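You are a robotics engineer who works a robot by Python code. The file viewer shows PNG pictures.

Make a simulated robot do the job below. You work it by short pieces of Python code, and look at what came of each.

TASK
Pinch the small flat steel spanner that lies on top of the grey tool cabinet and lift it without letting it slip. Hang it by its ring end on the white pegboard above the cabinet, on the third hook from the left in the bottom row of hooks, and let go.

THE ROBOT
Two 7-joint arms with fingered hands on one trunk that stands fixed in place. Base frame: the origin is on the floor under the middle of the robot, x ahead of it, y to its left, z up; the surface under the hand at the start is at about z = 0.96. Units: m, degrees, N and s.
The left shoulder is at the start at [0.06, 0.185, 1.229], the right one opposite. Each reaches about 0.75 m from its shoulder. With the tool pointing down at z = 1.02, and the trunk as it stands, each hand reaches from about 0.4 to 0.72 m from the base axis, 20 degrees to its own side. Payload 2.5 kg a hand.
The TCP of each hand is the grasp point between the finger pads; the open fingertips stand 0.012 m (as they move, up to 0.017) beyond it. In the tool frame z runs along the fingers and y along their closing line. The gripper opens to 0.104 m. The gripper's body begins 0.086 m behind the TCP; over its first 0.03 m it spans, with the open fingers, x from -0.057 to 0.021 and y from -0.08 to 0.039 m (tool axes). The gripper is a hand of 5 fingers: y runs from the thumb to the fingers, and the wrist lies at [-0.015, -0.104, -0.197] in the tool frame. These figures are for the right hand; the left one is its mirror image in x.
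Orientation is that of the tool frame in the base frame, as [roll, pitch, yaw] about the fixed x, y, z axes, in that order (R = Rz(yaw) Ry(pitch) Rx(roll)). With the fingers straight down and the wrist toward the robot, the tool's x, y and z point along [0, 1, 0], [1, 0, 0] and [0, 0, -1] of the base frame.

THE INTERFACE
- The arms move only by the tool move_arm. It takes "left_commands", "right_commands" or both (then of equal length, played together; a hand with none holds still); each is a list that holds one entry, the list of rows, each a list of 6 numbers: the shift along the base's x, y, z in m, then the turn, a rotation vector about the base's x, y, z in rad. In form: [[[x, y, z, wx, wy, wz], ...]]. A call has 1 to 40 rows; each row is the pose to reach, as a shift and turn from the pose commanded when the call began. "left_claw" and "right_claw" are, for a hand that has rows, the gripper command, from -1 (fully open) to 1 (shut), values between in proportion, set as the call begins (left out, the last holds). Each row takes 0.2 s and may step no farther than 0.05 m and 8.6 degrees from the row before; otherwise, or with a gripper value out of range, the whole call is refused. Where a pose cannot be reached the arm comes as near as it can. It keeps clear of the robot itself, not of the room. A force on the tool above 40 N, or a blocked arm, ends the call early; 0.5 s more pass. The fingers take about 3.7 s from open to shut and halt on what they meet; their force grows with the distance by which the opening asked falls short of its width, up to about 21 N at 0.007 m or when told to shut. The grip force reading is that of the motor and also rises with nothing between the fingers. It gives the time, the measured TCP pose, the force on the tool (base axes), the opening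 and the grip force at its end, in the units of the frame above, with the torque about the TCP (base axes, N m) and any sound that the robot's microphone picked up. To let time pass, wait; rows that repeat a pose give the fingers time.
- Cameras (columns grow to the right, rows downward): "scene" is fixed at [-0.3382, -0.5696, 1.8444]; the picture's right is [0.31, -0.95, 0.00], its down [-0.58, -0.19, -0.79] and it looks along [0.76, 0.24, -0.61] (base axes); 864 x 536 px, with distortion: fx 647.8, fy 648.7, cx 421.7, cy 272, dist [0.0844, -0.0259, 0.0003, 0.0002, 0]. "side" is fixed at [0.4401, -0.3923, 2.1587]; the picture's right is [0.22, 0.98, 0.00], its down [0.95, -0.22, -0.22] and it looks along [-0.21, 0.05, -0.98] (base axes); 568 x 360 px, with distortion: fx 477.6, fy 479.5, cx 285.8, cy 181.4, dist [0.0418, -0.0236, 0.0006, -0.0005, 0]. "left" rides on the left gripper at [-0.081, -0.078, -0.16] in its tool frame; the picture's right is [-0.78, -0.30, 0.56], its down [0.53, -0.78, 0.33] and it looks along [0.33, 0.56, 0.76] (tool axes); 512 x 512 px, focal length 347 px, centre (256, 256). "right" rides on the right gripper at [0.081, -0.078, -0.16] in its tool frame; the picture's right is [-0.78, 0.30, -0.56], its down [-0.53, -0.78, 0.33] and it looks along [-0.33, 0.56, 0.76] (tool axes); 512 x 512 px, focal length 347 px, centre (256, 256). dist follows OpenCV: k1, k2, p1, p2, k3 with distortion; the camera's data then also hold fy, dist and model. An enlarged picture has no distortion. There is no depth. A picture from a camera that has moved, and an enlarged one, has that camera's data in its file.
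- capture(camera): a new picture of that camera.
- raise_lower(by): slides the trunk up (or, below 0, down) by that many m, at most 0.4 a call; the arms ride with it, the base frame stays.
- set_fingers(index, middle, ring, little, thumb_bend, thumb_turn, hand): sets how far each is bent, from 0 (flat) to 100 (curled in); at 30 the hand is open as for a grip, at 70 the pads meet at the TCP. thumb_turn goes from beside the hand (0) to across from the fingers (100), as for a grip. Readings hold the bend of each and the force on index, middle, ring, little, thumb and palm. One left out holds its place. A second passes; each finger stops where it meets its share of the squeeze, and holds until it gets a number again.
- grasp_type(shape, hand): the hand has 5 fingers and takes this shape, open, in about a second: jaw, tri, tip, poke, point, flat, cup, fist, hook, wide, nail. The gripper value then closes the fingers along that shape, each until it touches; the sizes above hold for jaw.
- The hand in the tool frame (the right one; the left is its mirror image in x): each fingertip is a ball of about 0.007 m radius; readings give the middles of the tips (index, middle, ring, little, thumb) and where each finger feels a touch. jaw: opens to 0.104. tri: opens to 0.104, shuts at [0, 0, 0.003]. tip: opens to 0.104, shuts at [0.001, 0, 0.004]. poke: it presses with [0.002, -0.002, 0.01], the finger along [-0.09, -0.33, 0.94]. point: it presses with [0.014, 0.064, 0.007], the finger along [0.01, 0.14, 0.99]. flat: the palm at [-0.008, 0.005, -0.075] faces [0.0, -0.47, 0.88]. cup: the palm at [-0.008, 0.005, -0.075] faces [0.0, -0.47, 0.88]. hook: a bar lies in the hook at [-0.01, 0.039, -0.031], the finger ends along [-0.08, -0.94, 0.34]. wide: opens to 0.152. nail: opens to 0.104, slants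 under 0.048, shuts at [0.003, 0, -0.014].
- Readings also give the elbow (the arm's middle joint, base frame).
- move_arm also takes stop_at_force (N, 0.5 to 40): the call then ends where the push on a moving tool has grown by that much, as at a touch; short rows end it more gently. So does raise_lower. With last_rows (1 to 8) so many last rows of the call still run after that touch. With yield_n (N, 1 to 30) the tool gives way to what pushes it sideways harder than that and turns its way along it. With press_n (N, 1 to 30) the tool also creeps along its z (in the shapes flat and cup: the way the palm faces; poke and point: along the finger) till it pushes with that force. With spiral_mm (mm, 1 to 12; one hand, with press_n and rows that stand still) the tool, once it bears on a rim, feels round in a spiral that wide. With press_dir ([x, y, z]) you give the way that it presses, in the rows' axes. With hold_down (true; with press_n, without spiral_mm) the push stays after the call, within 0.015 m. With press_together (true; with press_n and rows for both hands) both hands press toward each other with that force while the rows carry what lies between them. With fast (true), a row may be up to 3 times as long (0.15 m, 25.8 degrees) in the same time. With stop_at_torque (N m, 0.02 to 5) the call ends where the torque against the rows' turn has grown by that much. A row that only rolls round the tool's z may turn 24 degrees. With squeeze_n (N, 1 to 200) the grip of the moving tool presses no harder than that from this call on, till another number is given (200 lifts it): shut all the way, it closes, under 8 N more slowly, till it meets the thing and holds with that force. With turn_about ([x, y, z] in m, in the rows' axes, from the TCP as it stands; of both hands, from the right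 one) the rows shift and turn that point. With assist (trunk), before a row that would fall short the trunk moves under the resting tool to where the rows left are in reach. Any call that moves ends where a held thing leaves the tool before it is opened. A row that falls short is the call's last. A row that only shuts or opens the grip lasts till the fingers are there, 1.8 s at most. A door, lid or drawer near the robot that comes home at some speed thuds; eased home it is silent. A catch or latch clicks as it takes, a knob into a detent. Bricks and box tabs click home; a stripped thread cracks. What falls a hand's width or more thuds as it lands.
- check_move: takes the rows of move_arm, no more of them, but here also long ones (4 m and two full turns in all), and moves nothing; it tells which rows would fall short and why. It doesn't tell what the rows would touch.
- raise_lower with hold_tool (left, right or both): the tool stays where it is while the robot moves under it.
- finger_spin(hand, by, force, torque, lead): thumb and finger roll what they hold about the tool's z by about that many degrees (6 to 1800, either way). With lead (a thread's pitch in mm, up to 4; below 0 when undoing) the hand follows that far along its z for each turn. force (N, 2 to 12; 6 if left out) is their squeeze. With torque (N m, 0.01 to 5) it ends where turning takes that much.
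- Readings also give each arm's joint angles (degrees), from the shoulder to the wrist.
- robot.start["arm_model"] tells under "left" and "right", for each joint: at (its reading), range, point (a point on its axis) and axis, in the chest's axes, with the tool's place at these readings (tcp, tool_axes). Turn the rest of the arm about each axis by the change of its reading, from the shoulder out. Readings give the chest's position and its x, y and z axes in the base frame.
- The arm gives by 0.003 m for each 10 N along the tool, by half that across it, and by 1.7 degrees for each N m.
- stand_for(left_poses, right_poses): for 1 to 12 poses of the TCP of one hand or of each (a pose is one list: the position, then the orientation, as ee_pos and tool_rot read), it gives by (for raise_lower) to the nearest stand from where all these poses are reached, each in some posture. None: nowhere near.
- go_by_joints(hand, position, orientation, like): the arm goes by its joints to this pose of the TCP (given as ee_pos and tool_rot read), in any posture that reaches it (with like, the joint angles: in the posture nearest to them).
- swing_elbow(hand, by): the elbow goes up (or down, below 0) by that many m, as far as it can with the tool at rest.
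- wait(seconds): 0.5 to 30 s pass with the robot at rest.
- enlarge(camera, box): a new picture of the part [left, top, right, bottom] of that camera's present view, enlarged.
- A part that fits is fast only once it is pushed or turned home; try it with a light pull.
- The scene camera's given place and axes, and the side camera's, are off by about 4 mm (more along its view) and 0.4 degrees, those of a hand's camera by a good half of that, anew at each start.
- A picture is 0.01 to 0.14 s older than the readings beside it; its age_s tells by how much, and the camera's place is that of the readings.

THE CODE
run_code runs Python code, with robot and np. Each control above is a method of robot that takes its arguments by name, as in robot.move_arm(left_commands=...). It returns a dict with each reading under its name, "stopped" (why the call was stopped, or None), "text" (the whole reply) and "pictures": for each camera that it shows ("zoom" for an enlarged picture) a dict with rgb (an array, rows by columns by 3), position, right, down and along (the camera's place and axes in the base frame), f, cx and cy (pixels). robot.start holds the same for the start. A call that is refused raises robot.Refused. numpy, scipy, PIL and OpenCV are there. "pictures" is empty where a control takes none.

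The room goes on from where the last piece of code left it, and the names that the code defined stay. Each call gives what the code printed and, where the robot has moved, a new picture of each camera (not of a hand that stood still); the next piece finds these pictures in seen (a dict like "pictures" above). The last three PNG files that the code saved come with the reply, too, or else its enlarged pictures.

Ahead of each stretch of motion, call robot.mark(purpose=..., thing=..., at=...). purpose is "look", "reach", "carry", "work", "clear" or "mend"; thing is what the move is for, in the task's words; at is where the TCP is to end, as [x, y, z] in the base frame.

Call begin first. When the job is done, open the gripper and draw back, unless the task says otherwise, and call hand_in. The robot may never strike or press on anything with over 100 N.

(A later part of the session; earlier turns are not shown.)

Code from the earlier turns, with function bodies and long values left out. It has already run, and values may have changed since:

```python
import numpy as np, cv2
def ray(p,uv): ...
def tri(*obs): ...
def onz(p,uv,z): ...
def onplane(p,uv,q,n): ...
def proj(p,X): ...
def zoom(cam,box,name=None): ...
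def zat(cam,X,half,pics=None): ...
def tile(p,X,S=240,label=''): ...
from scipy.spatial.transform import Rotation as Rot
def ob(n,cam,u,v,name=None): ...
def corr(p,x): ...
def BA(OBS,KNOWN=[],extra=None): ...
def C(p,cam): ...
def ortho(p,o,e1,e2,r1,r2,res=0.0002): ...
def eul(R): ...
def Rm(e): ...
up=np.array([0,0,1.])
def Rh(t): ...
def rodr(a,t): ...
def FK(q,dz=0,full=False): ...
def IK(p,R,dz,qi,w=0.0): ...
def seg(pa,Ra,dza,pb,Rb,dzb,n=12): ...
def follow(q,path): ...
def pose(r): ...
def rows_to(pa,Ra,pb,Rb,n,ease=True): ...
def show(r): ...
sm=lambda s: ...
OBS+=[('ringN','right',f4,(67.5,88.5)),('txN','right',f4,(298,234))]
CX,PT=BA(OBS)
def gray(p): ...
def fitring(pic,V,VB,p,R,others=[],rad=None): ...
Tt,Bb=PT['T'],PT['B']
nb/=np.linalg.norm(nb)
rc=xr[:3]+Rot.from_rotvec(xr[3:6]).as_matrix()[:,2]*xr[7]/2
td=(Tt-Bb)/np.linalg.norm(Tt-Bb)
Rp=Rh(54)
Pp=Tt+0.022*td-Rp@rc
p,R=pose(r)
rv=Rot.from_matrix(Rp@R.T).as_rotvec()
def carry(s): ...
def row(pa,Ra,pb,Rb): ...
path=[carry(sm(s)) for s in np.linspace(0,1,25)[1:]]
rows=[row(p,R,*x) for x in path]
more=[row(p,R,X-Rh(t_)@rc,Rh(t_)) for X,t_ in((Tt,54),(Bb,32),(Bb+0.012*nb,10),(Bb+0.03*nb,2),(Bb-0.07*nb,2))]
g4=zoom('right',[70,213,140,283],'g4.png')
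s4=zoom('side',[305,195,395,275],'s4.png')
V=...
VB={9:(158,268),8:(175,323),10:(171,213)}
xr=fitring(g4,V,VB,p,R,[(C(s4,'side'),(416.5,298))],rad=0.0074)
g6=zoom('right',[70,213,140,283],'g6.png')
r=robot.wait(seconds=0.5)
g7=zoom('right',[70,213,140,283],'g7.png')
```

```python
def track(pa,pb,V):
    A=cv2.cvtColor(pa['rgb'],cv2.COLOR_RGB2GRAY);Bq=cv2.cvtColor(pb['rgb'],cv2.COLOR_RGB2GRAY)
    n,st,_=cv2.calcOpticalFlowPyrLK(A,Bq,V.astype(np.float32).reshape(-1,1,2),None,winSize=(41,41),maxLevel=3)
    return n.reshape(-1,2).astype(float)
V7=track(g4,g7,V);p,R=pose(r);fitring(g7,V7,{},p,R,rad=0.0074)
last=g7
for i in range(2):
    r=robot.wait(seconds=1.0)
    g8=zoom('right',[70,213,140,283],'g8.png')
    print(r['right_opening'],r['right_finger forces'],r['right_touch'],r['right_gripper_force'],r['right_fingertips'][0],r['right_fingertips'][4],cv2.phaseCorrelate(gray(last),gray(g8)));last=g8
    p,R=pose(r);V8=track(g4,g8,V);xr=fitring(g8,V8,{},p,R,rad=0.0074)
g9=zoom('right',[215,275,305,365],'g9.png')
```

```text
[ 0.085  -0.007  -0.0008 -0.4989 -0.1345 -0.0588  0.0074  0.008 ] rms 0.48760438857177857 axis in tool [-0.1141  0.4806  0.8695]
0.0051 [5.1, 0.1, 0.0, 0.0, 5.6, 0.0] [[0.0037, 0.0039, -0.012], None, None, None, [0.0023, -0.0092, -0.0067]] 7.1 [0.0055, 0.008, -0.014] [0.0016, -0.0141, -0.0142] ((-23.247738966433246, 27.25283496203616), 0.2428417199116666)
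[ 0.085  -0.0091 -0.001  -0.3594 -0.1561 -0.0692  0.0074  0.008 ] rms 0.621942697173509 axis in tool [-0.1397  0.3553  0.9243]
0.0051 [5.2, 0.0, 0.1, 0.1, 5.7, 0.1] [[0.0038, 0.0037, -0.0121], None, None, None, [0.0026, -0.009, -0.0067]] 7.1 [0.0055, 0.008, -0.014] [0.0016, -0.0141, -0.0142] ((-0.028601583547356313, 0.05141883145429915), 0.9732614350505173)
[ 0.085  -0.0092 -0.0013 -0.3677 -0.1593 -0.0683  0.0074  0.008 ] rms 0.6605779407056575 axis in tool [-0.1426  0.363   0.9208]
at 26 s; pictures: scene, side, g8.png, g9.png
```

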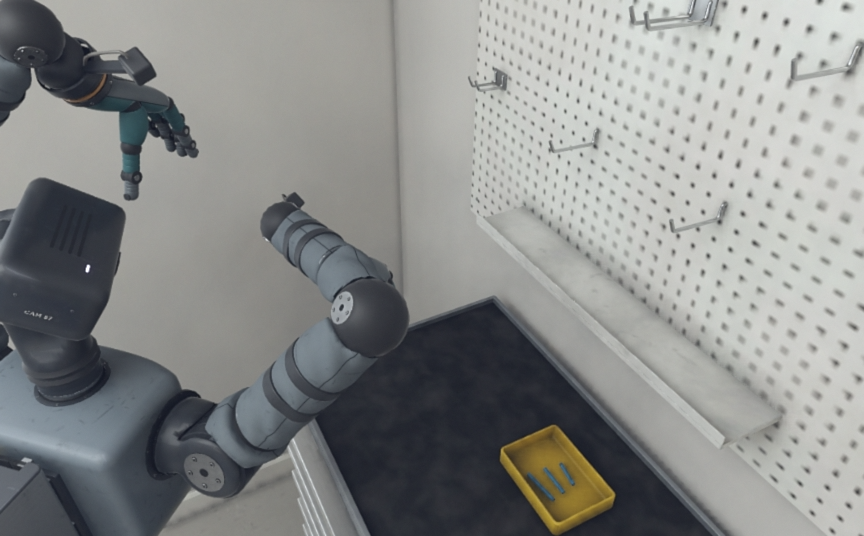

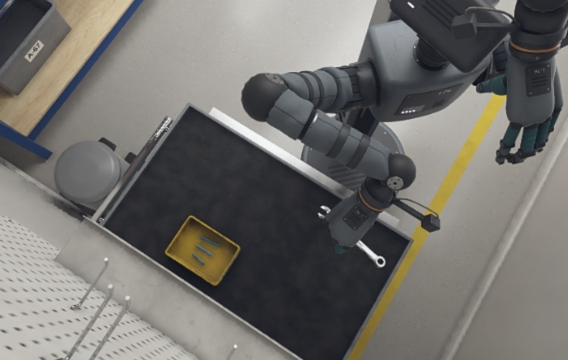

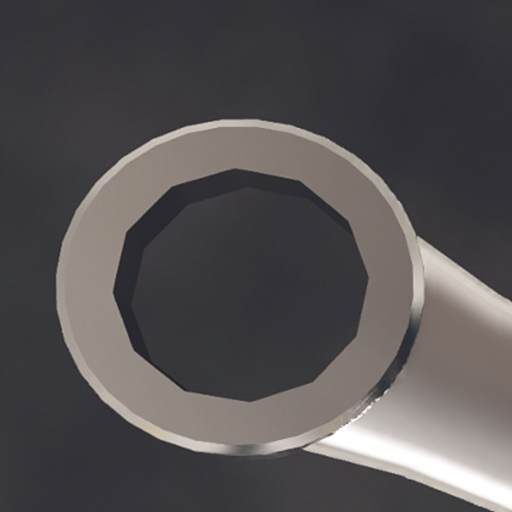

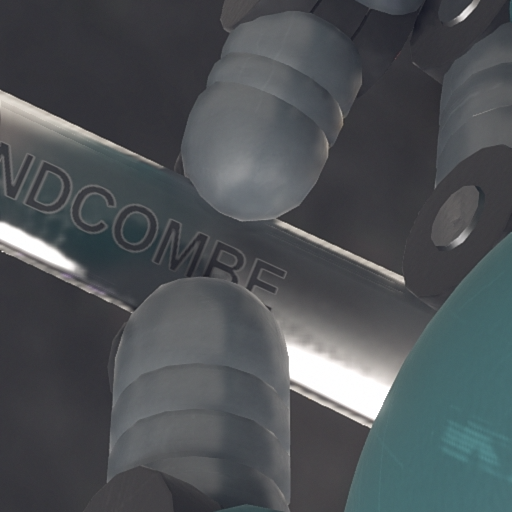

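```python
def inhand(x):
    Rs=Rot.from_rotvec(x[3:6]).as_matrix();return x[:3]+Rs[:,2]*0.00435,Rs
rc,Rs=inhand(xr)
def tool_for(X,t,yaw=0):
    Rt=Rot.from_rotvec([0,0,np.radians(yaw)]).as_matrix()@Rh(t)@Rs.T;return X-Rt@rc,Rt
p,R=pose(r)
Xp=Tt+0.024*td-0.006*nb
Pp,Rp=tool_for(Xp,54)
rv=Rot.from_matrix(Rp@R.T).as_rotvec();print(np.degrees(np.linalg.norm(rv)))
def carry(s):
    a0=p+R@rc;a3_=Xp;a1=a0+(a3_-a0)*0.25+[0,0,0.03];a2=a3_-0.08*nb+[0,0,0.0]
    ringp=(1-s)**3*a0+3*s*(1-s)**2*a1+3*s*s*(1-s)*a2+s**3*a3_
    Rq=Rot.from_rotvec(rv*s).as_matrix()@R
    return ringp-Rq@rc,Rq
path=[carry(sm(s)) for s in np.linspace(0,1,29)[1:]]
rows=[row(p,R,*x) for x in path]
for pp,RR in path[::3]:
    cam=pp+RR@[0.081,-0.078,-0.16]
    print(pp,'ring-hook3',round(np.linalg.norm(pp+RR@rc-Tt),3),'ring-hook2',round(np.linalg.norm(pp+RR@rc-PT['hook2']),3),'cam-upper',round(min(np.linalg.norm(cam-PT[k]+[0,0,0.015]) for k in('u1','u2')),3))
K=((Tt,54),(Bb,32),(Bb+0.012*nb,10),(Bb+0.03*nb,2),(Bb-0.07*nb,2))
more=[row(p,R,*tool_for(X,t_)) for X,t_ in K]
print(robot.check_move(right_commands=[rows+more])['text'])
qq,e=follow(np.array(r['right_joint angles']),[(a_,b_,-0.03) for a_,b_ in path]);print(qq.round(),e)
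prev=path[-1]
for X,t_ in K:
    nx=tool_for(X,t_);qq,e=follow(qq,seg(*prev,-0.03,*nx,-0.03));prev=nx;print(qq.round(),round(e,4))
```

```text
88.51440160567249
[ 0.3644 -0.2483  1.1744] ring-hook3 0.527 ring-hook2 0.396 cam-upper 0.508
[ 0.3562 -0.2622  1.1871] ring-hook3 0.502 ring-hook2 0.372 cam-upper 0.484
[ 0.3376 -0.2948  1.2149] ring-hook3 0.447 ring-hook2 0.322 cam-upper 0.434
[ 0.3101 -0.3467  1.256 ] ring-hook3 0.362 ring-hook2 0.254 cam-upper 0.362
[ 0.2803 -0.4119  1.304 ] ring-hook3 0.26 ring-hook2 0.192 cam-upper 0.287
[ 0.2583 -0.4782  1.3492] ring-hook3 0.162 ring-hook2 0.177 cam-upper 0.23
[ 0.252  -0.5322  1.3821] ring-hook3 0.089 ring-hook2 0.2 cam-upper 0.196
[ 0.2613 -0.5664  1.3988] ring-hook3 0.049 ring-hook2 0.223 cam-upper 0.178
[ 0.2772 -0.5818  1.4029] ring-hook3 0.032 ring-hook2 0.23 cam-upper 0.165
[ 0.2854 -0.5856  1.4027] ring-hook3 0.027 ring-hook2 0.231 cam-upper 0.16
every row is in reach
right fingertips at the last pose, as now bent (base frame): [[0.286, -0.604, 1.34], [0.252, -0.576, 1.321], [0.249, -0.572, 1.304], [0.246, -0.568, 1.292], [0.295, -0.584, 1.339]]
[  18.  128.   17.   67.   80. -103.  116.] 4.083130982488467e-08
[  19.  124.   15.   70.   78. -101.  118.] 0.0
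[ 58. 109. -18.  98.  53. -88. 133.] 0.0
[ 70. 113. -49. 104.  29. -61. 161.] 0.0
[ 70. 108. -55.  98.  14. -54. 172.] 0.0
[ 82. 124. -61. 123.  19. -64. 172.] 0.0
at 26 s; pictures: scene, side
```

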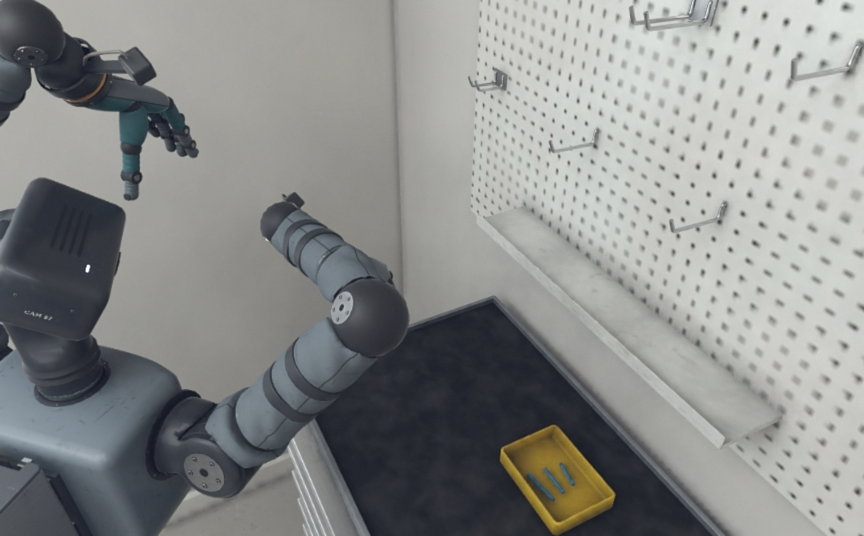

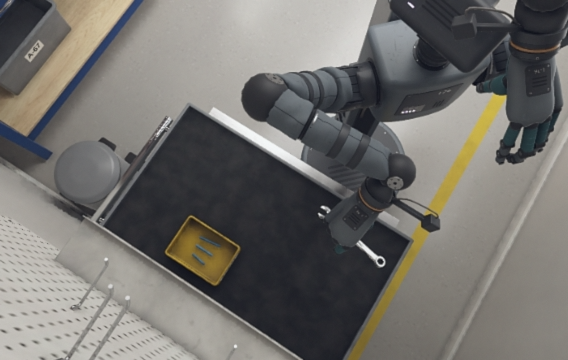

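```python
robot.mark(purpose='carry',thing='spanner to the third hook from the left in the bottom row',at=[float(v) for v in Pp])
r=robot.move_arm(right_commands=[rows]);show(r)
k1=zoom('right',[60,200,160,300],'k1.png')
k2=zoom('scene',[615,170,735,255],'k2.png')
k3=zoom('side',[55,225,165,300],'k3.png')
```

```text
stopped: None
time: 31.8
right_ee_pos: [0.2853, -0.584, 1.4019]
right_tool_rot: [-153.9, -43.7, -53.2]
right_ft_force: [0.3, 0.1, 0.5]
right_wrist_torque: [-0.05, -0.01, 0.02]
right_opening: 0.0055
right_gripper_force: 7.2
right_shape: nail
right_bend: [75.0, 100.0, 100.0, 100.0, 50.0, 100.0]
right_finger forces: [6.7, 0.0, 0.0, 0.1, 6.7, 0.1]
right_fingertips: [[0.0036, 0.0093, -0.0129], [-0.0091, -0.0019, -0.0578], [-0.0254, -0.0041, -0.0649], [-0.0369, -0.0061, -0.0712], [0.0027, -0.0129, -0.0151]]
right_touch: [[0.0046, 0.0038, -0.0126], -, -, -, [0.0, -0.0081, -0.0067]]
right_joint angles: [20.6, 134.0, 5.9, 67.5, 90.1, -97.1, 117.1]
right_elbow: [0.0139, -0.3787, 1.3855]
right joints allow a turn about the tool's z of: [30.0, -170.0]
trunk travel left (down, up): [-0.754, 0.096]
chest position: [0.0028, -0.0036, 1.2009]
at 32 s; pictures: scene, right, side, k1.png, k2.png, k3.png
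```

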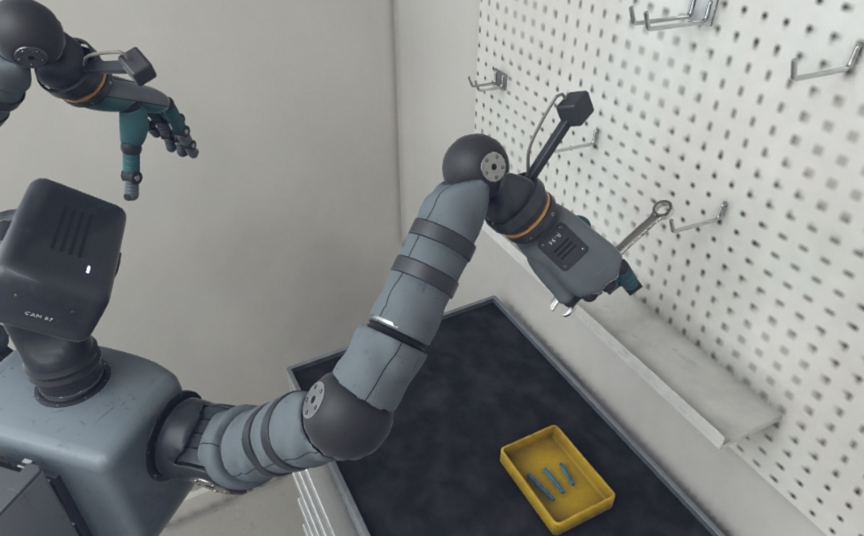

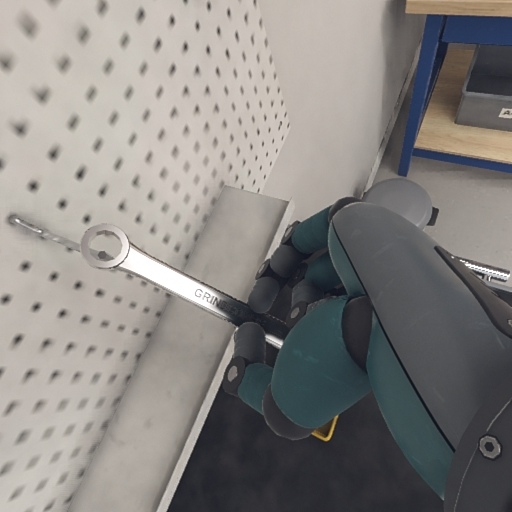

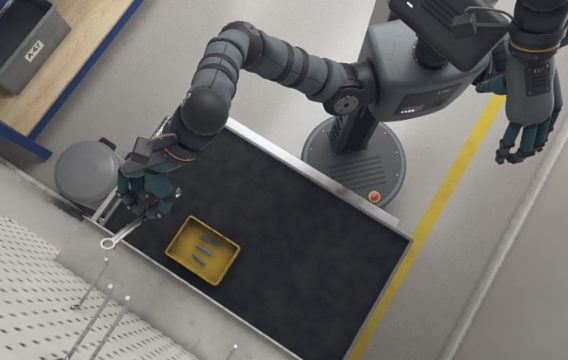

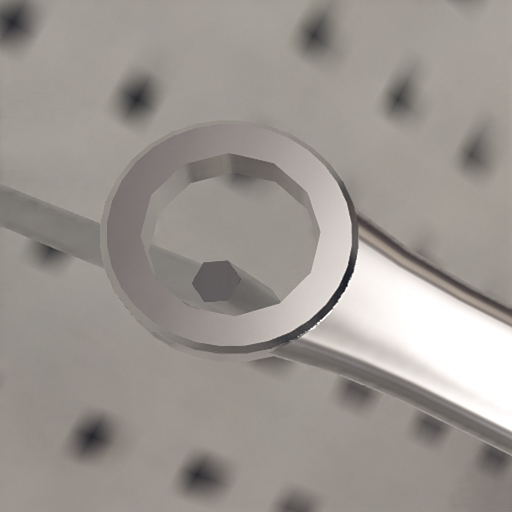

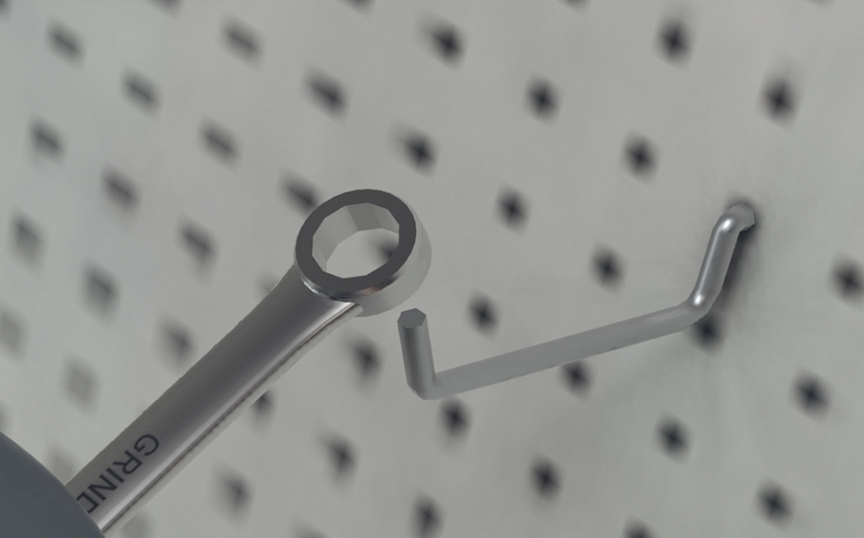

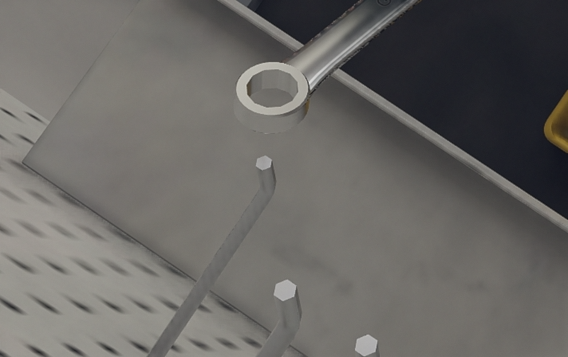

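```python
p,R=pose(r)
Vk=np.array([(228,153),(272,163),(306,193),(320,234),(311,275),(280,305),(235,316),(189,306),(154,275),(141,233),(152,193),(184,164)],float)
kk=zoom('right',[0,180,130,310],'kk.png')
print('pred T',proj(C(k1,'right'),Tt))
OBS+=[('T','right',k1,(216,281)),('T','scene',k2,(412.5,318)),('T','side',k3,(264,162.5)),
      ('rk','right',k1,tuple(Vk.mean(0))),('rk','scene',k2,(356,240.5)),('rk','side',k3,(272,88))]
CX,PT=BA(OBS)
xr=fitring(k1,Vk,{0:(230,173),11:(189,183)},p,R,[(C(k2,'scene'),(356,240.5)),(C(k3,'side'),(272,88))])
rc,Rs=inhand(xr)
Tt,Bb=PT['T'],PT['B'];nb=PT['R']-PT['B'];sh=nb/np.linalg.norm(nb);nb[2]=0;nb/=np.linalg.norm(nb);td=(Tt-Bb)/np.linalg.norm(Tt-Bb)
H=np.array([nb,np.cross(up,nb),up])
print('ring centre rel tip (into, left, up)',H@(p+R@rc-Tt),'axis',H@(R@Rs[:,2]),'long',H@(R@Rs[:,0]))
print('two fixed cams only', H@(tri((C(k2,'scene'),(356,240.5)),(C(k3,'side'),(272,88)))[0]-tri((C(k2,'scene'),(412.5,318)),(C(k3,'side'),(264,162.5)))[0]),H@(p+R@xr[:3]-Tt))
print(H@(Tt-Bb),H@(PT['R']-Bb))
```

```text
pred T [224.913  296.8374]
cost 34.074588555023546 max 2.956805947526817
scene [ 0.0011 -0.      0.001   0.001  -0.0087  0.0027]
side [ 0.0022 -0.0008  0.0018  0.0017 -0.0029 -0.0005]
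right [ 0.0003 -0.0016 -0.0015  0.0014  0.0038 -0.0053]
left [ 0.0015 -0.0013 -0.0009 -0.0007  0.0006  0.0014]
B [ 0.3454 -0.6468  1.4234] [0.001  0.001  0.0012]
R [ 0.3935 -0.6954  1.4201] [0.0011 0.0011 0.0012]
T [ 0.3392 -0.6409  1.4411] [0.0009 0.001  0.0011]
bh [ 0.7919 -0.3047  1.1338] [0.0026 0.001  0.0022]
boardc [ 0.7958 -0.3015  1.1213] [0.0027 0.001  0.0022]
cab_far [ 0.7077 -0.3805  0.9599] [0.002  0.0009 0.0024]
cab_near [ 0.3955 -0.0685  0.9669] [0.0009 0.0009 0.0024]
cft [ 0.7095 -0.3803  0.9699] [0.002  0.0009 0.0024]
estop [0.1599 0.0437 0.2149] [0.0014 0.0019 0.0129]
h1b [ 0.6907 -0.3251  1.4376] [0.0026 0.0008 0.0013]
hook1 [ 0.7064 -0.3095  1.4375] [0.0028 0.0008 0.0014]
hook2 [ 0.5011 -0.4794  1.4398] [0.0012 0.0007 0.001 ]
j1 [ 0.2274 -0.3078  0.9679] [0.0005 0.0005 0.0017]
j2 [ 0.2383 -0.3175  0.9673] [0.0005 0.0005 0.0017]
n13 [ 0.2642 -0.2863  0.9672] [0.0005 0.0005 0.0017]
n13N [ 0.3337 -0.2657  0.9653] [0.0006 0.0007 0.0016]
ring [ 0.3639 -0.2215  0.9705] [0.0007 0.0006 0.0016]
ringN [ 0.4337 -0.1999  0.9661] [0.0007 0.0007 0.0013]
rk [ 0.3213 -0.627   1.4654] [0.0009 0.001  0.0011]
txN [ 0.3759 -0.2378  0.9648] [0.0005 0.0007 0.0013]
u1 [ 0.3962 -0.5696  1.6432] [0.0012 0.001  0.0012]
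u2 [ 0.4117 -0.5541  1.6429] [0.0012 0.001  0.0012]
[ 0.0844 -0.006  -0.0052 -0.3342 -0.061  -0.0638  0.0073  0.0129] rms 0.9414693602343128 axis in tool [-0.0492  0.3295  0.9429]
ring centre rel tip (into, left, up) [-0.0197 -0.0028  0.021 ] axis [ 0.6597  0.0287 -0.751 ] long [ 0.7515 -0.0253  0.6592]
two fixed cams only [-0.0227 -0.003   0.0243] [-0.0225 -0.0029  0.0243]
[-0.0085 -0.0003  0.0177] [ 0.0684  0.     -0.0033]
at 32 s; pictures: kk.png
```

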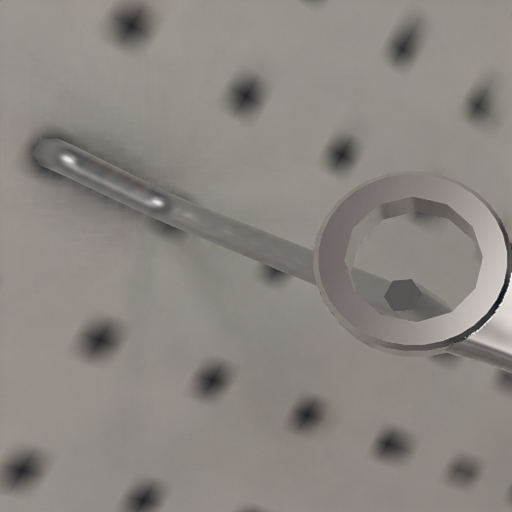

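```python
X0=p+R@rc;X3=Tt-0.005*td
Pn,Rn=tool_for(X3,50)
rv=Rot.from_matrix(Rn@R.T).as_rotvec();print(np.degrees(rv))
path=[]
for s in np.linspace(0,1,11)[1:]:
    u=sm(s);d0=(X0-X3)@td;lat=(X0-X3)-d0*td
    X=X3+td*d0*(1-u)+lat*(1-sm(s/0.5))
    Rq=Rot.from_rotvec(rv*sm(s/0.5)).as_matrix()@R
    path.append((X-Rq@rc,Rq));print(H@(X-Tt))
rows=[row(p,R,*x) for x in path]
robot.mark(purpose='carry',thing='ring end of the spanner onto the third hook',at=[float(v) for v in Pn])
r=robot.move_arm(right_commands=[rows],stop_at_force=4);show(r)
p,R=pose(r);print('err',H@(p+R@rc-X3))
k1=zoom('right',[60,200,160,300],'k1.png')
k2=zoom('scene',[630,190,735,255],'k2.png')
k3=zoom('side',[60,232,155,292],'k3.png')
```

```text
[-0.6321  2.4559  0.0309]
[-0.0185 -0.0025  0.0206]
[-0.0155 -0.0019  0.0193]
[-0.0116 -0.0012  0.0172]
[-0.0078 -0.0005  0.0141]
[-0.0049 -0.0002  0.0102]
[-0.0028 -0.0001  0.0058]
[-0.0009 -0.      0.0018]
[ 0.0007  0.     -0.0015]
[ 0.0018  0.0001 -0.0037]
[ 0.0022  0.0001 -0.0045]
stopped: None
time: 34.6
right_ee_pos: [0.2994, -0.5979, 1.3781]
right_tool_rot: [-157.1, -42.7, -50.8]
right_ft_force: [0.0, -0.6, 0.2]
right_wrist_torque: [0.01, 0.0, 0.02]
right_opening: 0.0055
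right_gripper_force: 6.5
right_shape: nail
right_bend: [75.0, 100.0, 100.0, 100.0, 50.0, 100.0]
right_finger forces: [6.7, 0.0, 0.1, 0.0, 6.7, 0.1]
right_fingertips: [[0.0036, 0.0093, -0.0129], [-0.0091, -0.0019, -0.0578], [-0.0254, -0.0041, -0.0649], [-0.0369, -0.0061, -0.0712], [0.0027, -0.0129, -0.0151]]
right_touch: [[0.0037, 0.0036, -0.0119], -, -, -, [-0.0004, -0.008, -0.0067]]
right_joint angles: [18.9, 131.6, 4.3, 69.0, 88.0, -94.9, 117.8]
right_elbow: [0.0194, -0.3843, 1.3776]
right joints allow a turn about the tool's z of: [30.0, -160.0]
trunk travel left (down, up): [-0.754, 0.096]
chest position: [0.003, -0.0037, 1.2009]
err [-0.0007 -0.0001  0.0006]
at 35 s; pictures: scene, right, side, k1.png, k2.png, k3.png
```

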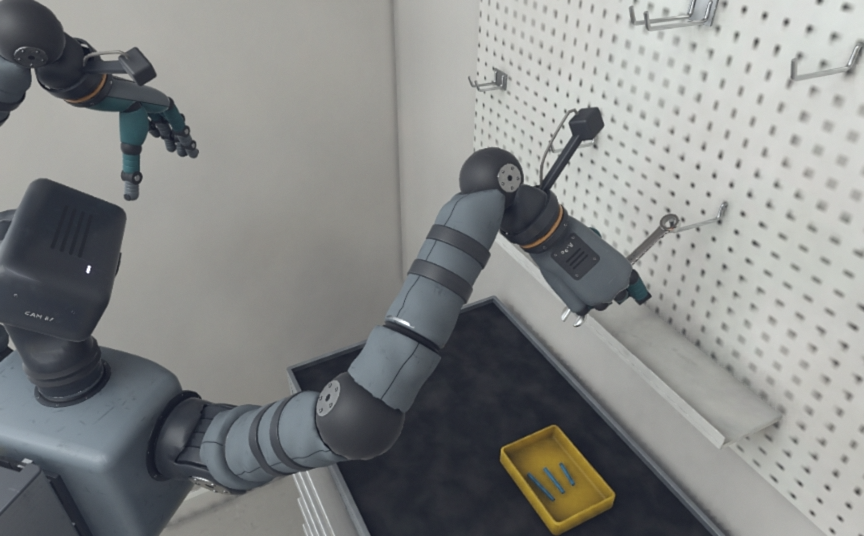

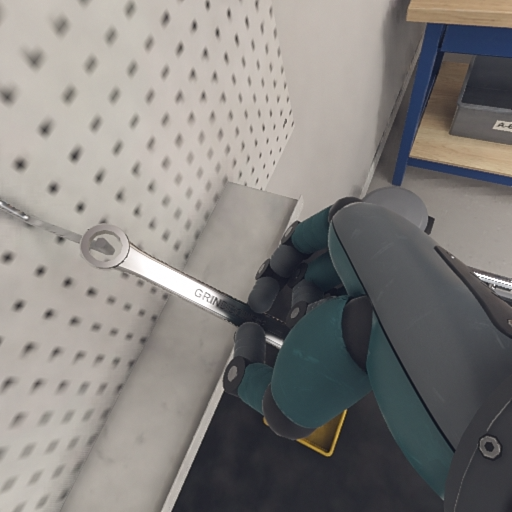

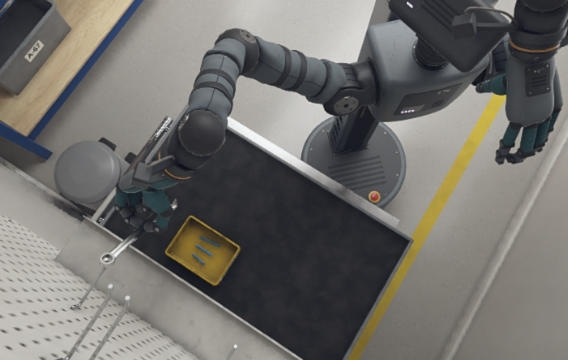

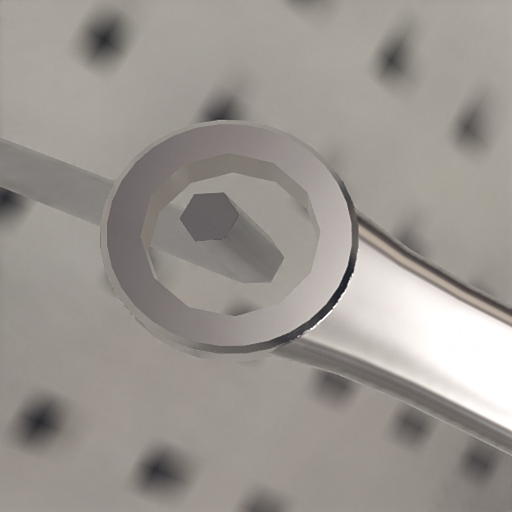

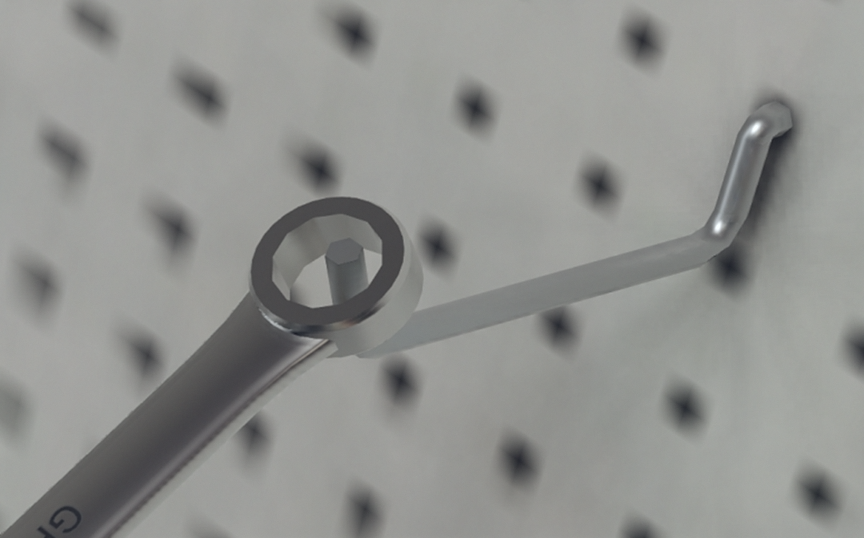

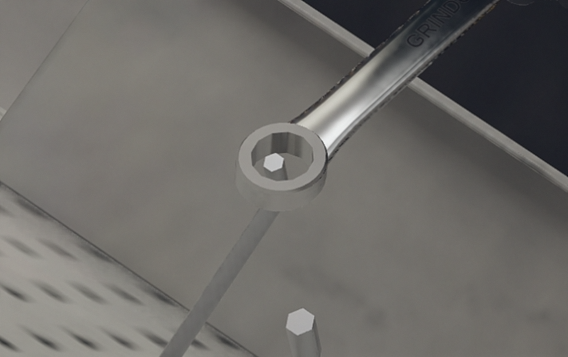

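```python
top=tri((C(k2,'scene'),(327.5,261)),(C(k3,'side'),(282,156.5)),(C(k1,'right'),(230,234)))
tip=tri((C(k2,'scene'),(344,251)),(C(k3,'side'),(273.5,162)),(C(k1,'right'),(209,217)))
print(top,tip,H@(top[0]-tip[0]),H@(p+R@xr[:3]-Tt))
bias=(top[0]-tip[0])-(p+R@xr[:3]-Tt)
inner=(td+sh)/np.linalg.norm(td+sh)
X0=p+R@rc+bias
Xb=Bb+0.0016*inner
t0=np.degrees(np.arcsin(-(R@Rs[:,2])[2]));print(t0,H@(X0-Tt))
Pn,Rn=tool_for(Xb-bias,34)
rv=Rot.from_matrix(Rn@R.T).as_rotvec()
path=[]
for s in np.linspace(0,1,11)[1:]:
    u=sm(s);X=(1-u)**2*X0+2*u*(1-u)*(Bb+0.005*td)+u*u*Xb
    Rq=Rot.from_rotvec(rv*u**1.5).as_matrix()@R
    path.append((X-bias-Rq@rc,Rq))
rows=[row(p,R,*x) for x in path]
print(robot.check_move(right_commands=[rows])['text'].split('\n')[0])
robot.mark(purpose='carry',thing='ring end of the spanner along the third hook',at=[float(v) for v in Pn])
r=robot.move_arm(right_commands=[rows],stop_at_force=4);show(r)
p,R=pose(r);print('err',H@(p+R@rc+bias-Xb))
k1=zoom('right',[60,200,160,300],'k1.png')
k2=zoom('scene',[630,195,735,260],'k2.png')
k3=zoom('side',[60,232,155,292],'k3.png')
```

```text
(array([ 0.3384, -0.6391,  1.4395]), [0.0001, 0.0003, 0.0004]) (array([ 0.3394, -0.6409,  1.4407]), [0.0002, 0.0004, 0.0005]) [-0.002   0.0005 -0.0012] [-0.0013 -0.0001 -0.0006]
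49.99024516764137 [ 0.0008  0.0005 -0.0046]
every row is in reach
stopped: None
time: 37.0
right_ee_pos: [0.3193, -0.6173, 1.3522]
right_tool_rot: [-154.2, -58.6, -53.4]
right_ft_force: [-0.3, 0.0, -0.9]
right_wrist_torque: [-0.02, -0.04, 0.0]
right_opening: 0.0054
right_gripper_force: 7.6
right_shape: nail
right_bend: [75.0, 100.0, 100.0, 100.0, 50.0, 100.0]
right_finger forces: [6.5, 0.1, 0.0, 0.1, 6.4, 0.0]
right_fingertips: [[0.0036, 0.0093, -0.0129], [-0.0091, -0.0019, -0.0578], [-0.0254, -0.0041, -0.0649], [-0.0369, -0.0061, -0.0712], [0.0014, -0.0135, -0.0149]]
right_touch: [[0.0035, 0.0045, -0.0112], -, -, -, [0.0014, -0.0082, -0.0069]]
right_joint angles: [37.5, 122.3, -9.3, 90.8, 70.0, -83.7, 133.9]
right_elbow: [-0.0119, -0.4156, 1.325]
right joints allow a turn about the tool's z of: [80.0, -190.0]
trunk travel left (down, up): [-0.754, 0.096]
chest position: [0.0028, -0.0039, 1.2009]
err [0.0005 0.0005 0.0002]
at 37 s; pictures: scene, right, side, k1.png, k2.png, k3.png
```

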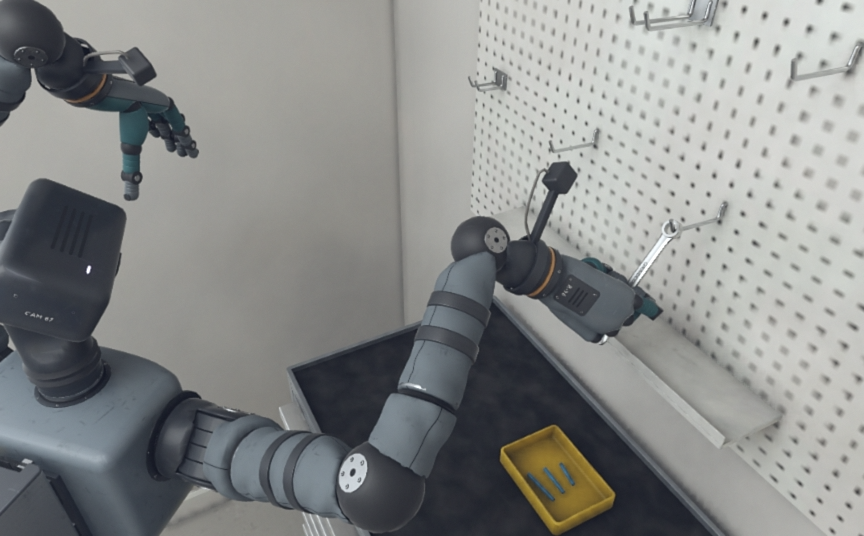

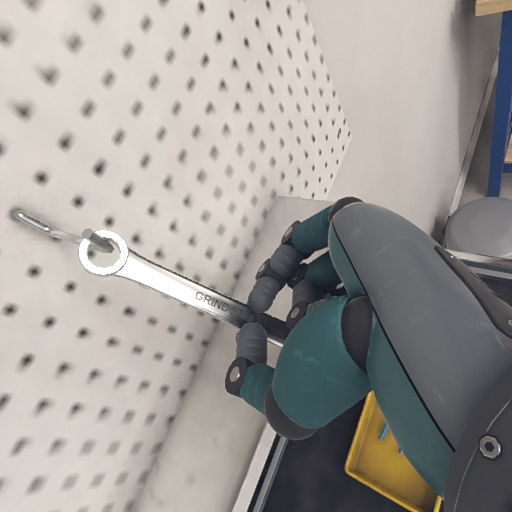

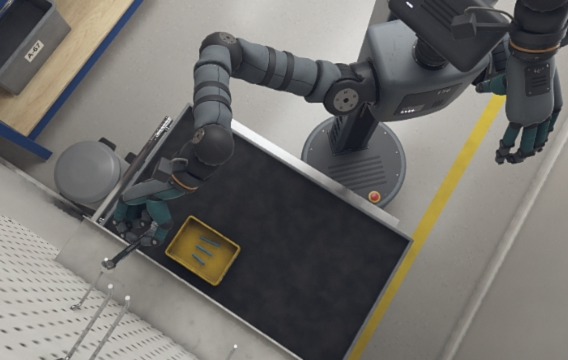

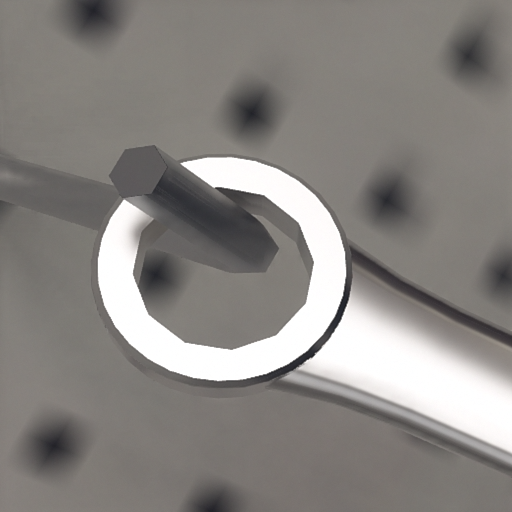

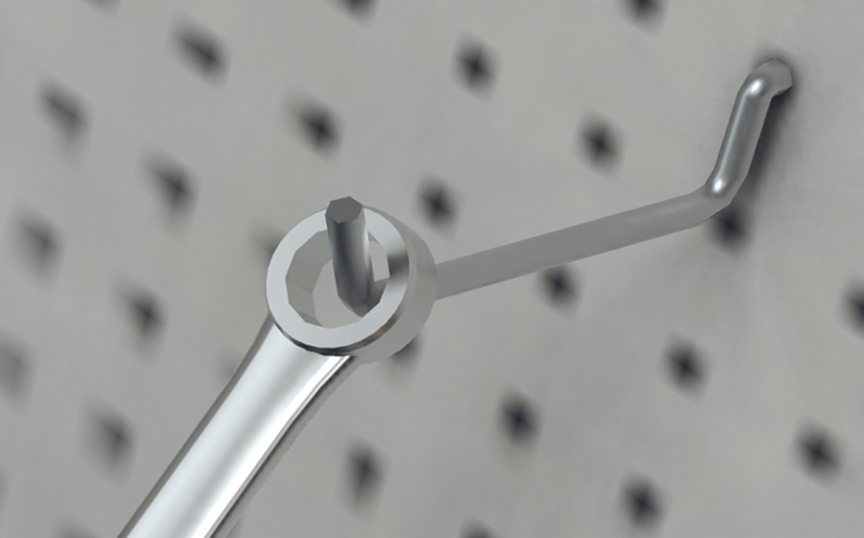

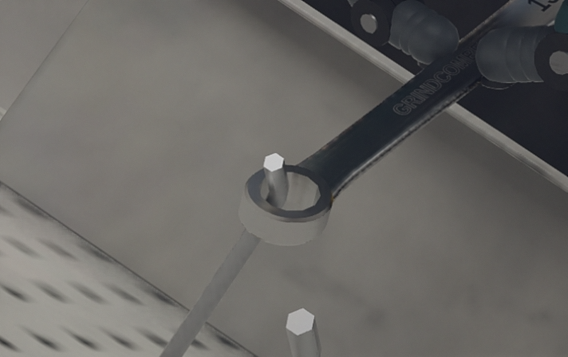

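```python
nan=np.nan
Vk=np.array([(221,187),(265,195),(299,223),(314,263),(306,304),(277,336),(232,349),(185,342),(149,314),(134,273),(143,231),(nan,nan)],float)
xr=fitring(k1,Vk,{},p,R,[(C(k2,'scene'),(337.5,277.5)),(C(k3,'side'),(290,191))])
rc,Rs=inhand(xr)
print('pred tip',proj(C(k1,'right'),Tt),proj(C(k1,'right'),Bb))
top=tri((C(k2,'scene'),(337.5,277.5)),(C(k3,'side'),(290,191)),(C(k1,'right'),(225,268)))
tip=tri((C(k2,'scene'),(344.5,210)),(C(k3,'side'),(273.5,162)),(C(k1,'right'),(139,171)))
bias=(top[0]-tip[0])-(p+R@xr[:3]-Tt);print(top,tip,'bias',H@bias)
X0=p+R@rc+bias
print('ring centre rel bend (into, left, up)',H@(X0-Bb),'axis',H@(R@Rs[:,2]),'long',H@(R@Rs[:,0]))
Xe=Bb+0.030*sh-0.0015*up
Pn,Rn=tool_for(Xe-bias,1,yaw=-5)
rv=Rot.from_matrix(Rn@R.T).as_rotvec();print(np.degrees(rv))
# clearance of wire in ring
wire=np.vstack([Bb+np.outer(np.linspace(0,0.0196,40),td),Bb+np.outer(np.linspace(0,0.068,140),sh)])
def clear(X,Rr):
    L=(wire-X)@Rr;rad=np.hypot(L[:,0],L[:,1])
    return (np.hypot(np.maximum(0,np.maximum(0.0071-rad,rad-0.0105)),np.maximum(0,abs(L[:,2])-0.0044))).min()-0.0026
path=[];d0=(X0-Bb)@sh;off=X0-Bb-d0*sh
for s in np.linspace(0,1,17)[1:]:
    u=sm(s);dd=d0+(0.030-d0)*u**1.4
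    lat=(off@H[1])*H[1]
    X=Bb+dd*sh+lat*(1-sm(s/0.3))+(off-lat)*(1-sm(s/0.6))-0.0015*up*sm((s-0.6)/0.4)
    Rq=Rot.from_rotvec(rv*u).as_matrix()@R
    path.append((X-bias-Rq@rc,Rq));print(H@(X-Bb),round(np.degrees(np.arcsin(-(Rq@Rs)[2,2]))),round(clear(X,Rq@Rs),4))
rows=[row(p,R,*x) for x in path]
print(robot.check_move(right_commands=[rows+[row(p,R,Pn-0.1*nb,Rn)]])['text'])
```

```text
[ 0.0822 -0.0083 -0.0048 -0.2629 -0.0993 -0.0952  0.0073  0.008 ] rms 0.5840889716780062 axis in tool [-0.0854  0.2638  0.9608]
pred tip [135.1295 170.3698] [249.2046 253.9062]
(array([ 0.3454, -0.6431,  1.4265]), [0.0001, 0.0001, 0.0001]) (array([ 0.3393, -0.6411,  1.4409]), [0.0001, 0.0001, 0.0001]) bias [0.0001 0.0002 0.0002]
ring centre rel bend (into, left, up) [0.0007 0.0029 0.0008] axis [ 0.8094  0.0675 -0.5834] long [0.5821 0.0393 0.8121]
[-25.0998 -24.0105  -9.2981]
[0.0007 0.0025 0.0007] 35 0.0007
[0.001  0.0018 0.0007] 34 0.0012
[0.0017 0.0009 0.0005] 32 0.0017
[0.0028 0.0002 0.0004] 30 0.0021
[0.0045 0.     0.0002] 28 0.0023
[ 0.0065 -0.     -0.0001] 25 0.0021
[ 0.009  -0.     -0.0003] 22 0.0026
[ 0.0118 -0.     -0.0005] 18 0.003
[ 0.0148 -0.     -0.0007] 15 0.0034
[ 0.0179 -0.     -0.0009] 12 0.0037
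[ 0.0209  0.     -0.0012] 9 0.0038
[ 0.0238 -0.     -0.0016] 6 0.0037
[ 0.0262  0.     -0.0021] 4 0.0035
[ 0.0282  0.     -0.0025] 2 0.0033
[ 0.0295  0.     -0.0028] 1 0.0029
[ 0.03    0.     -0.0029] 1 0.0028
every row is in reach
right fingertips at the last pose, as now bent (base frame): [[0.286, -0.603, 1.34], [0.257, -0.568, 1.324], [0.255, -0.562, 1.307], [0.253, -0.557, 1.295], [0.297, -0.584, 1.34]]
at 37 s; pictures: scene, side
```

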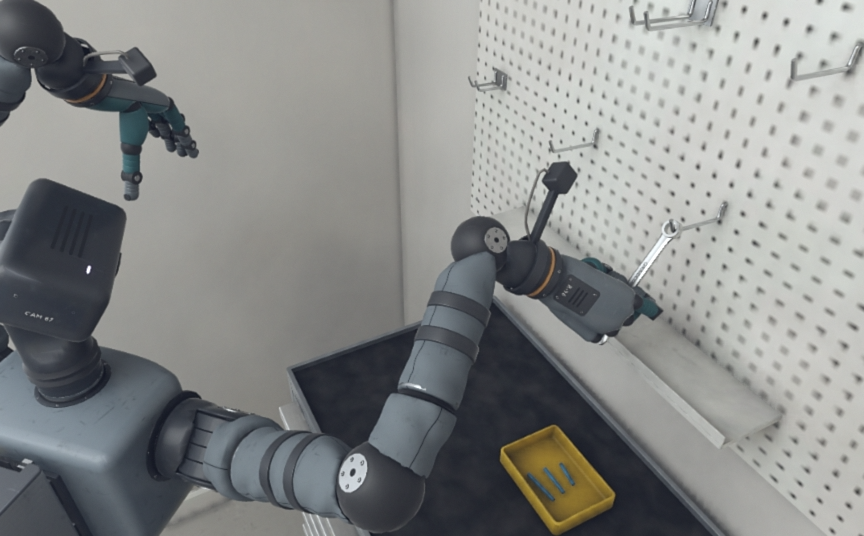

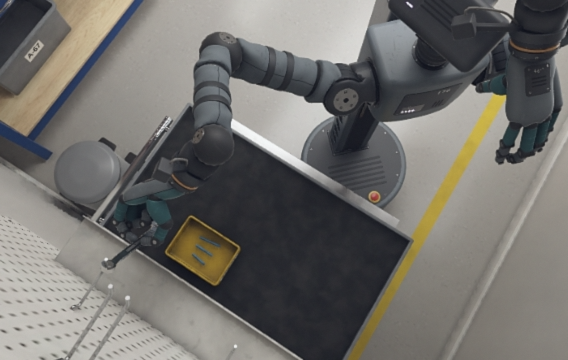

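```python
robot.mark(purpose='carry',thing='ring end of the spanner along the third hook',at=[float(v) for v in Pn])
r=robot.move_arm(right_commands=[rows],stop_at_force=4);show(r)
p,R=pose(r);print('err',H@(p+R@rc+bias-Xe))
k1=zoom('right',[60,200,160,300],'k1.png')
k2=zoom('scene',[640,190,745,255],'k2.png')
k3=zoom('side',[55,245,150,305],'k3.png')
```

```text
stopped: None
time: 41.1
right_ee_pos: [0.3714, -0.6737, 1.3394]
right_tool_rot: [-42.3, -82.7, -173.0]
right_ft_force: [1.0, -0.5, -0.4]
right_wrist_torque: [0.01, 0.03, -0.01]
right_opening: 0.0054
right_gripper_force: 7.4
right_shape: nail
right_bend: [75.0, 100.0, 100.0, 100.0, 50.0, 100.0]
right_finger forces: [6.1, 0.0, 0.0, 0.0, 6.2, 0.0]
right_fingertips: [[0.0036, 0.0093, -0.0129], [-0.0091, -0.0019, -0.0578], [-0.0254, -0.0041, -0.0649], [-0.0369, -0.0061, -0.0712], [0.0014, -0.0135, -0.0149]]
right_touch: [[0.0033, 0.0045, -0.012], -, -, -, [0.0002, -0.0084, -0.0069]]
right_joint angles: [55.3, 103.2, -38.3, 98.2, 13.9, -72.6, 170.7]
right_elbow: [0.0274, -0.4509, 1.2405]
right joints allow a turn about the tool's z of: [40.0, -110.0]
trunk travel left (down, up): [-0.754, 0.096]
chest position: [0.0019, -0.0033, 1.1994]
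err [-0.0008 -0.0016  0.0009]
at 41 s; pictures: scene, right, side, k1.png, k2.png, k3.png
```

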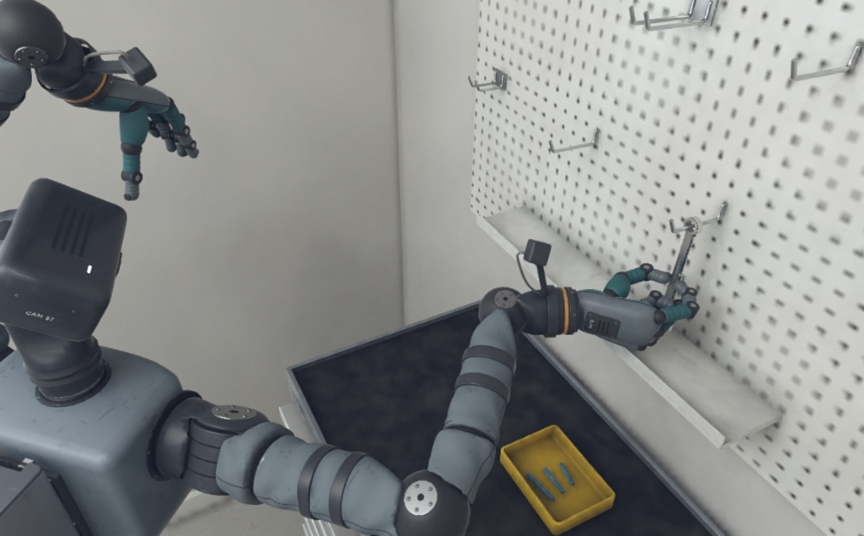

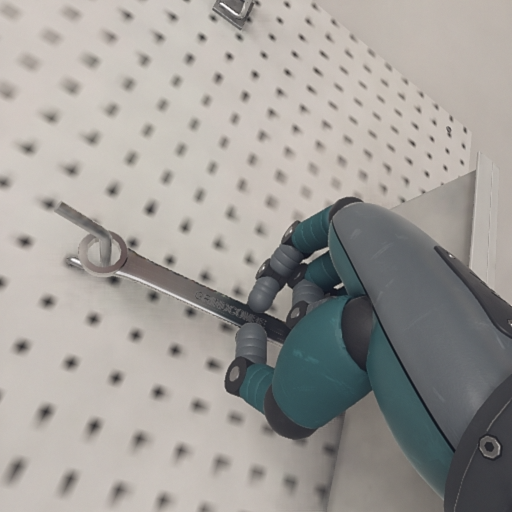

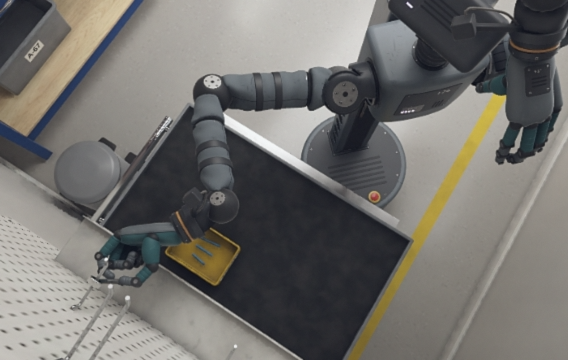

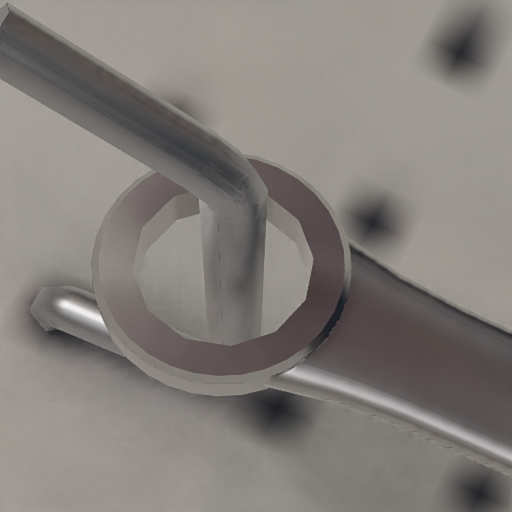

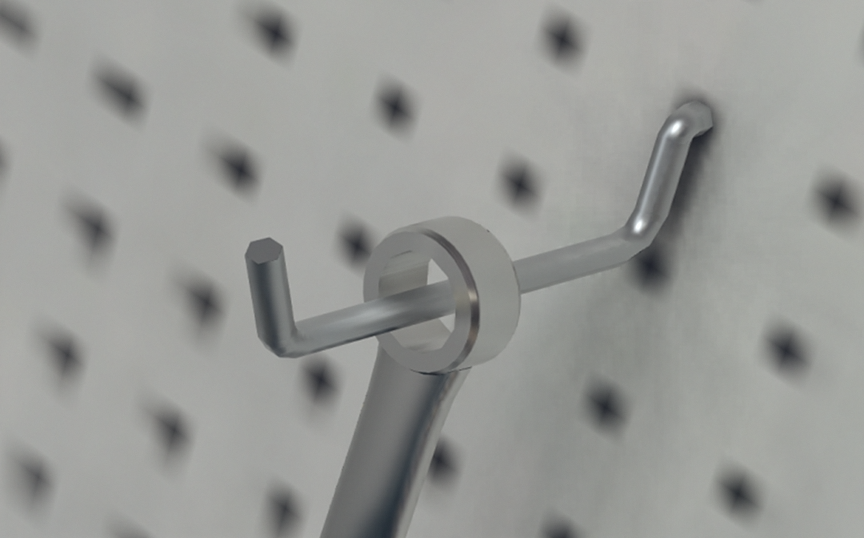

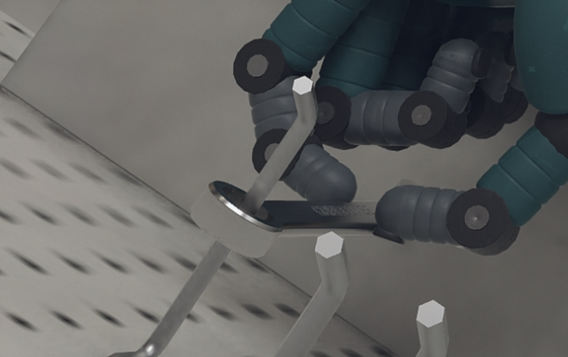

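```python
d=-0.0038*up+0.001*H[1]
robot.mark(purpose='carry',thing='spanner set down on the third hook',at=[float(v) for v in p+d])
r=robot.move_arm(right_commands=[[[float(v) for v in np.r_[d*s,0,0,0]] for s in (0.4,0.8,1.0)]],stop_at_force=2);show(r)
k2=zoom('scene',[640,190,745,255],'k2.png')
p,R=pose(r)
robot.mark(purpose='clear',thing='spanner hanging on the third hook',at=[float(v) for v in p])
r=robot.move_arm(right_commands=[[[0,0,0,0,0,0]]],right_claw=0.3);show(r)
k3=zoom('scene',[570,190,790,370],'k3.png')
```

```text
stopped: None
time: 42.0
right_ee_pos: [0.372, -0.6729, 1.3338]
right_tool_rot: [-42.3, -82.7, -173.0]
right_ft_force: [0.0, 0.2, -0.6]
right_wrist_torque: [0.03, 0.0, 0.0]
right_opening: 0.0054
right_gripper_force: 6.9
right_shape: nail
right_bend: [75.0, 100.0, 100.0, 100.0, 50.0, 100.0]
right_finger forces: [6.1, 0.1, 0.0, 0.0, 6.0, 0.1]
right_fingertips: [[0.0036, 0.0093, -0.0129], [-0.0091, -0.0019, -0.0578], [-0.0254, -0.0041, -0.0649], [-0.0369, -0.0061, -0.0712], [0.0014, -0.0135, -0.0149]]
right_touch: [[0.003, 0.005, -0.011], -, -, -, [0.0006, -0.0081, -0.0064]]
right_joint angles: [55.2, 103.3, -39.1, 98.6, 13.6, -72.7, 171.6]
right_elbow: [0.0274, -0.4509, 1.2405]
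right joints allow a turn about the tool's z of: [40.0, -110.0]
trunk travel left (down, up): [-0.754, 0.096]
chest position: [0.0018, -0.0032, 1.1994]
stopped: None
time: 43.6
right_ee_pos: [0.372, -0.6728, 1.3341]
right_tool_rot: [-42.8, -82.7, -172.5]
right_ft_force: [0.1, 0.7, -0.2]
right_mean force: [0.05, 0.2, -0.2]
right_wrist_torque: [0.01, -0.04, 0.02]
right_opening: 0.0357
right_gripper_force: 0.1
right_shape: nail
right_bend: [67.0, 93.0, 95.0, 96.0, 47.0, 100.0]
right_finger forces: [0.0, 0.1, 0.1, 0.0, 0.0, 0.1]
right_fingertips: [[0.0017, 0.0258, -0.0138], [-0.0092, -0.0043, -0.047], [-0.0253, -0.0069, -0.0548], [-0.0363, -0.0082, -0.0618], [0.0026, -0.0258, -0.0155]]
right_joint angles: [55.2, 103.3, -39.0, 98.5, 13.6, -72.7, 171.6]
right_elbow: [0.0274, -0.4509, 1.2405]
right joints allow a turn about the tool's z of: [40.0, -110.0]
trunk travel left (down, up): [-0.754, 0.096]
chest position: [0.0017, -0.0031, 1.1994]
at 44 s; pictures: scene, right, side, k2.png, k3.png
```

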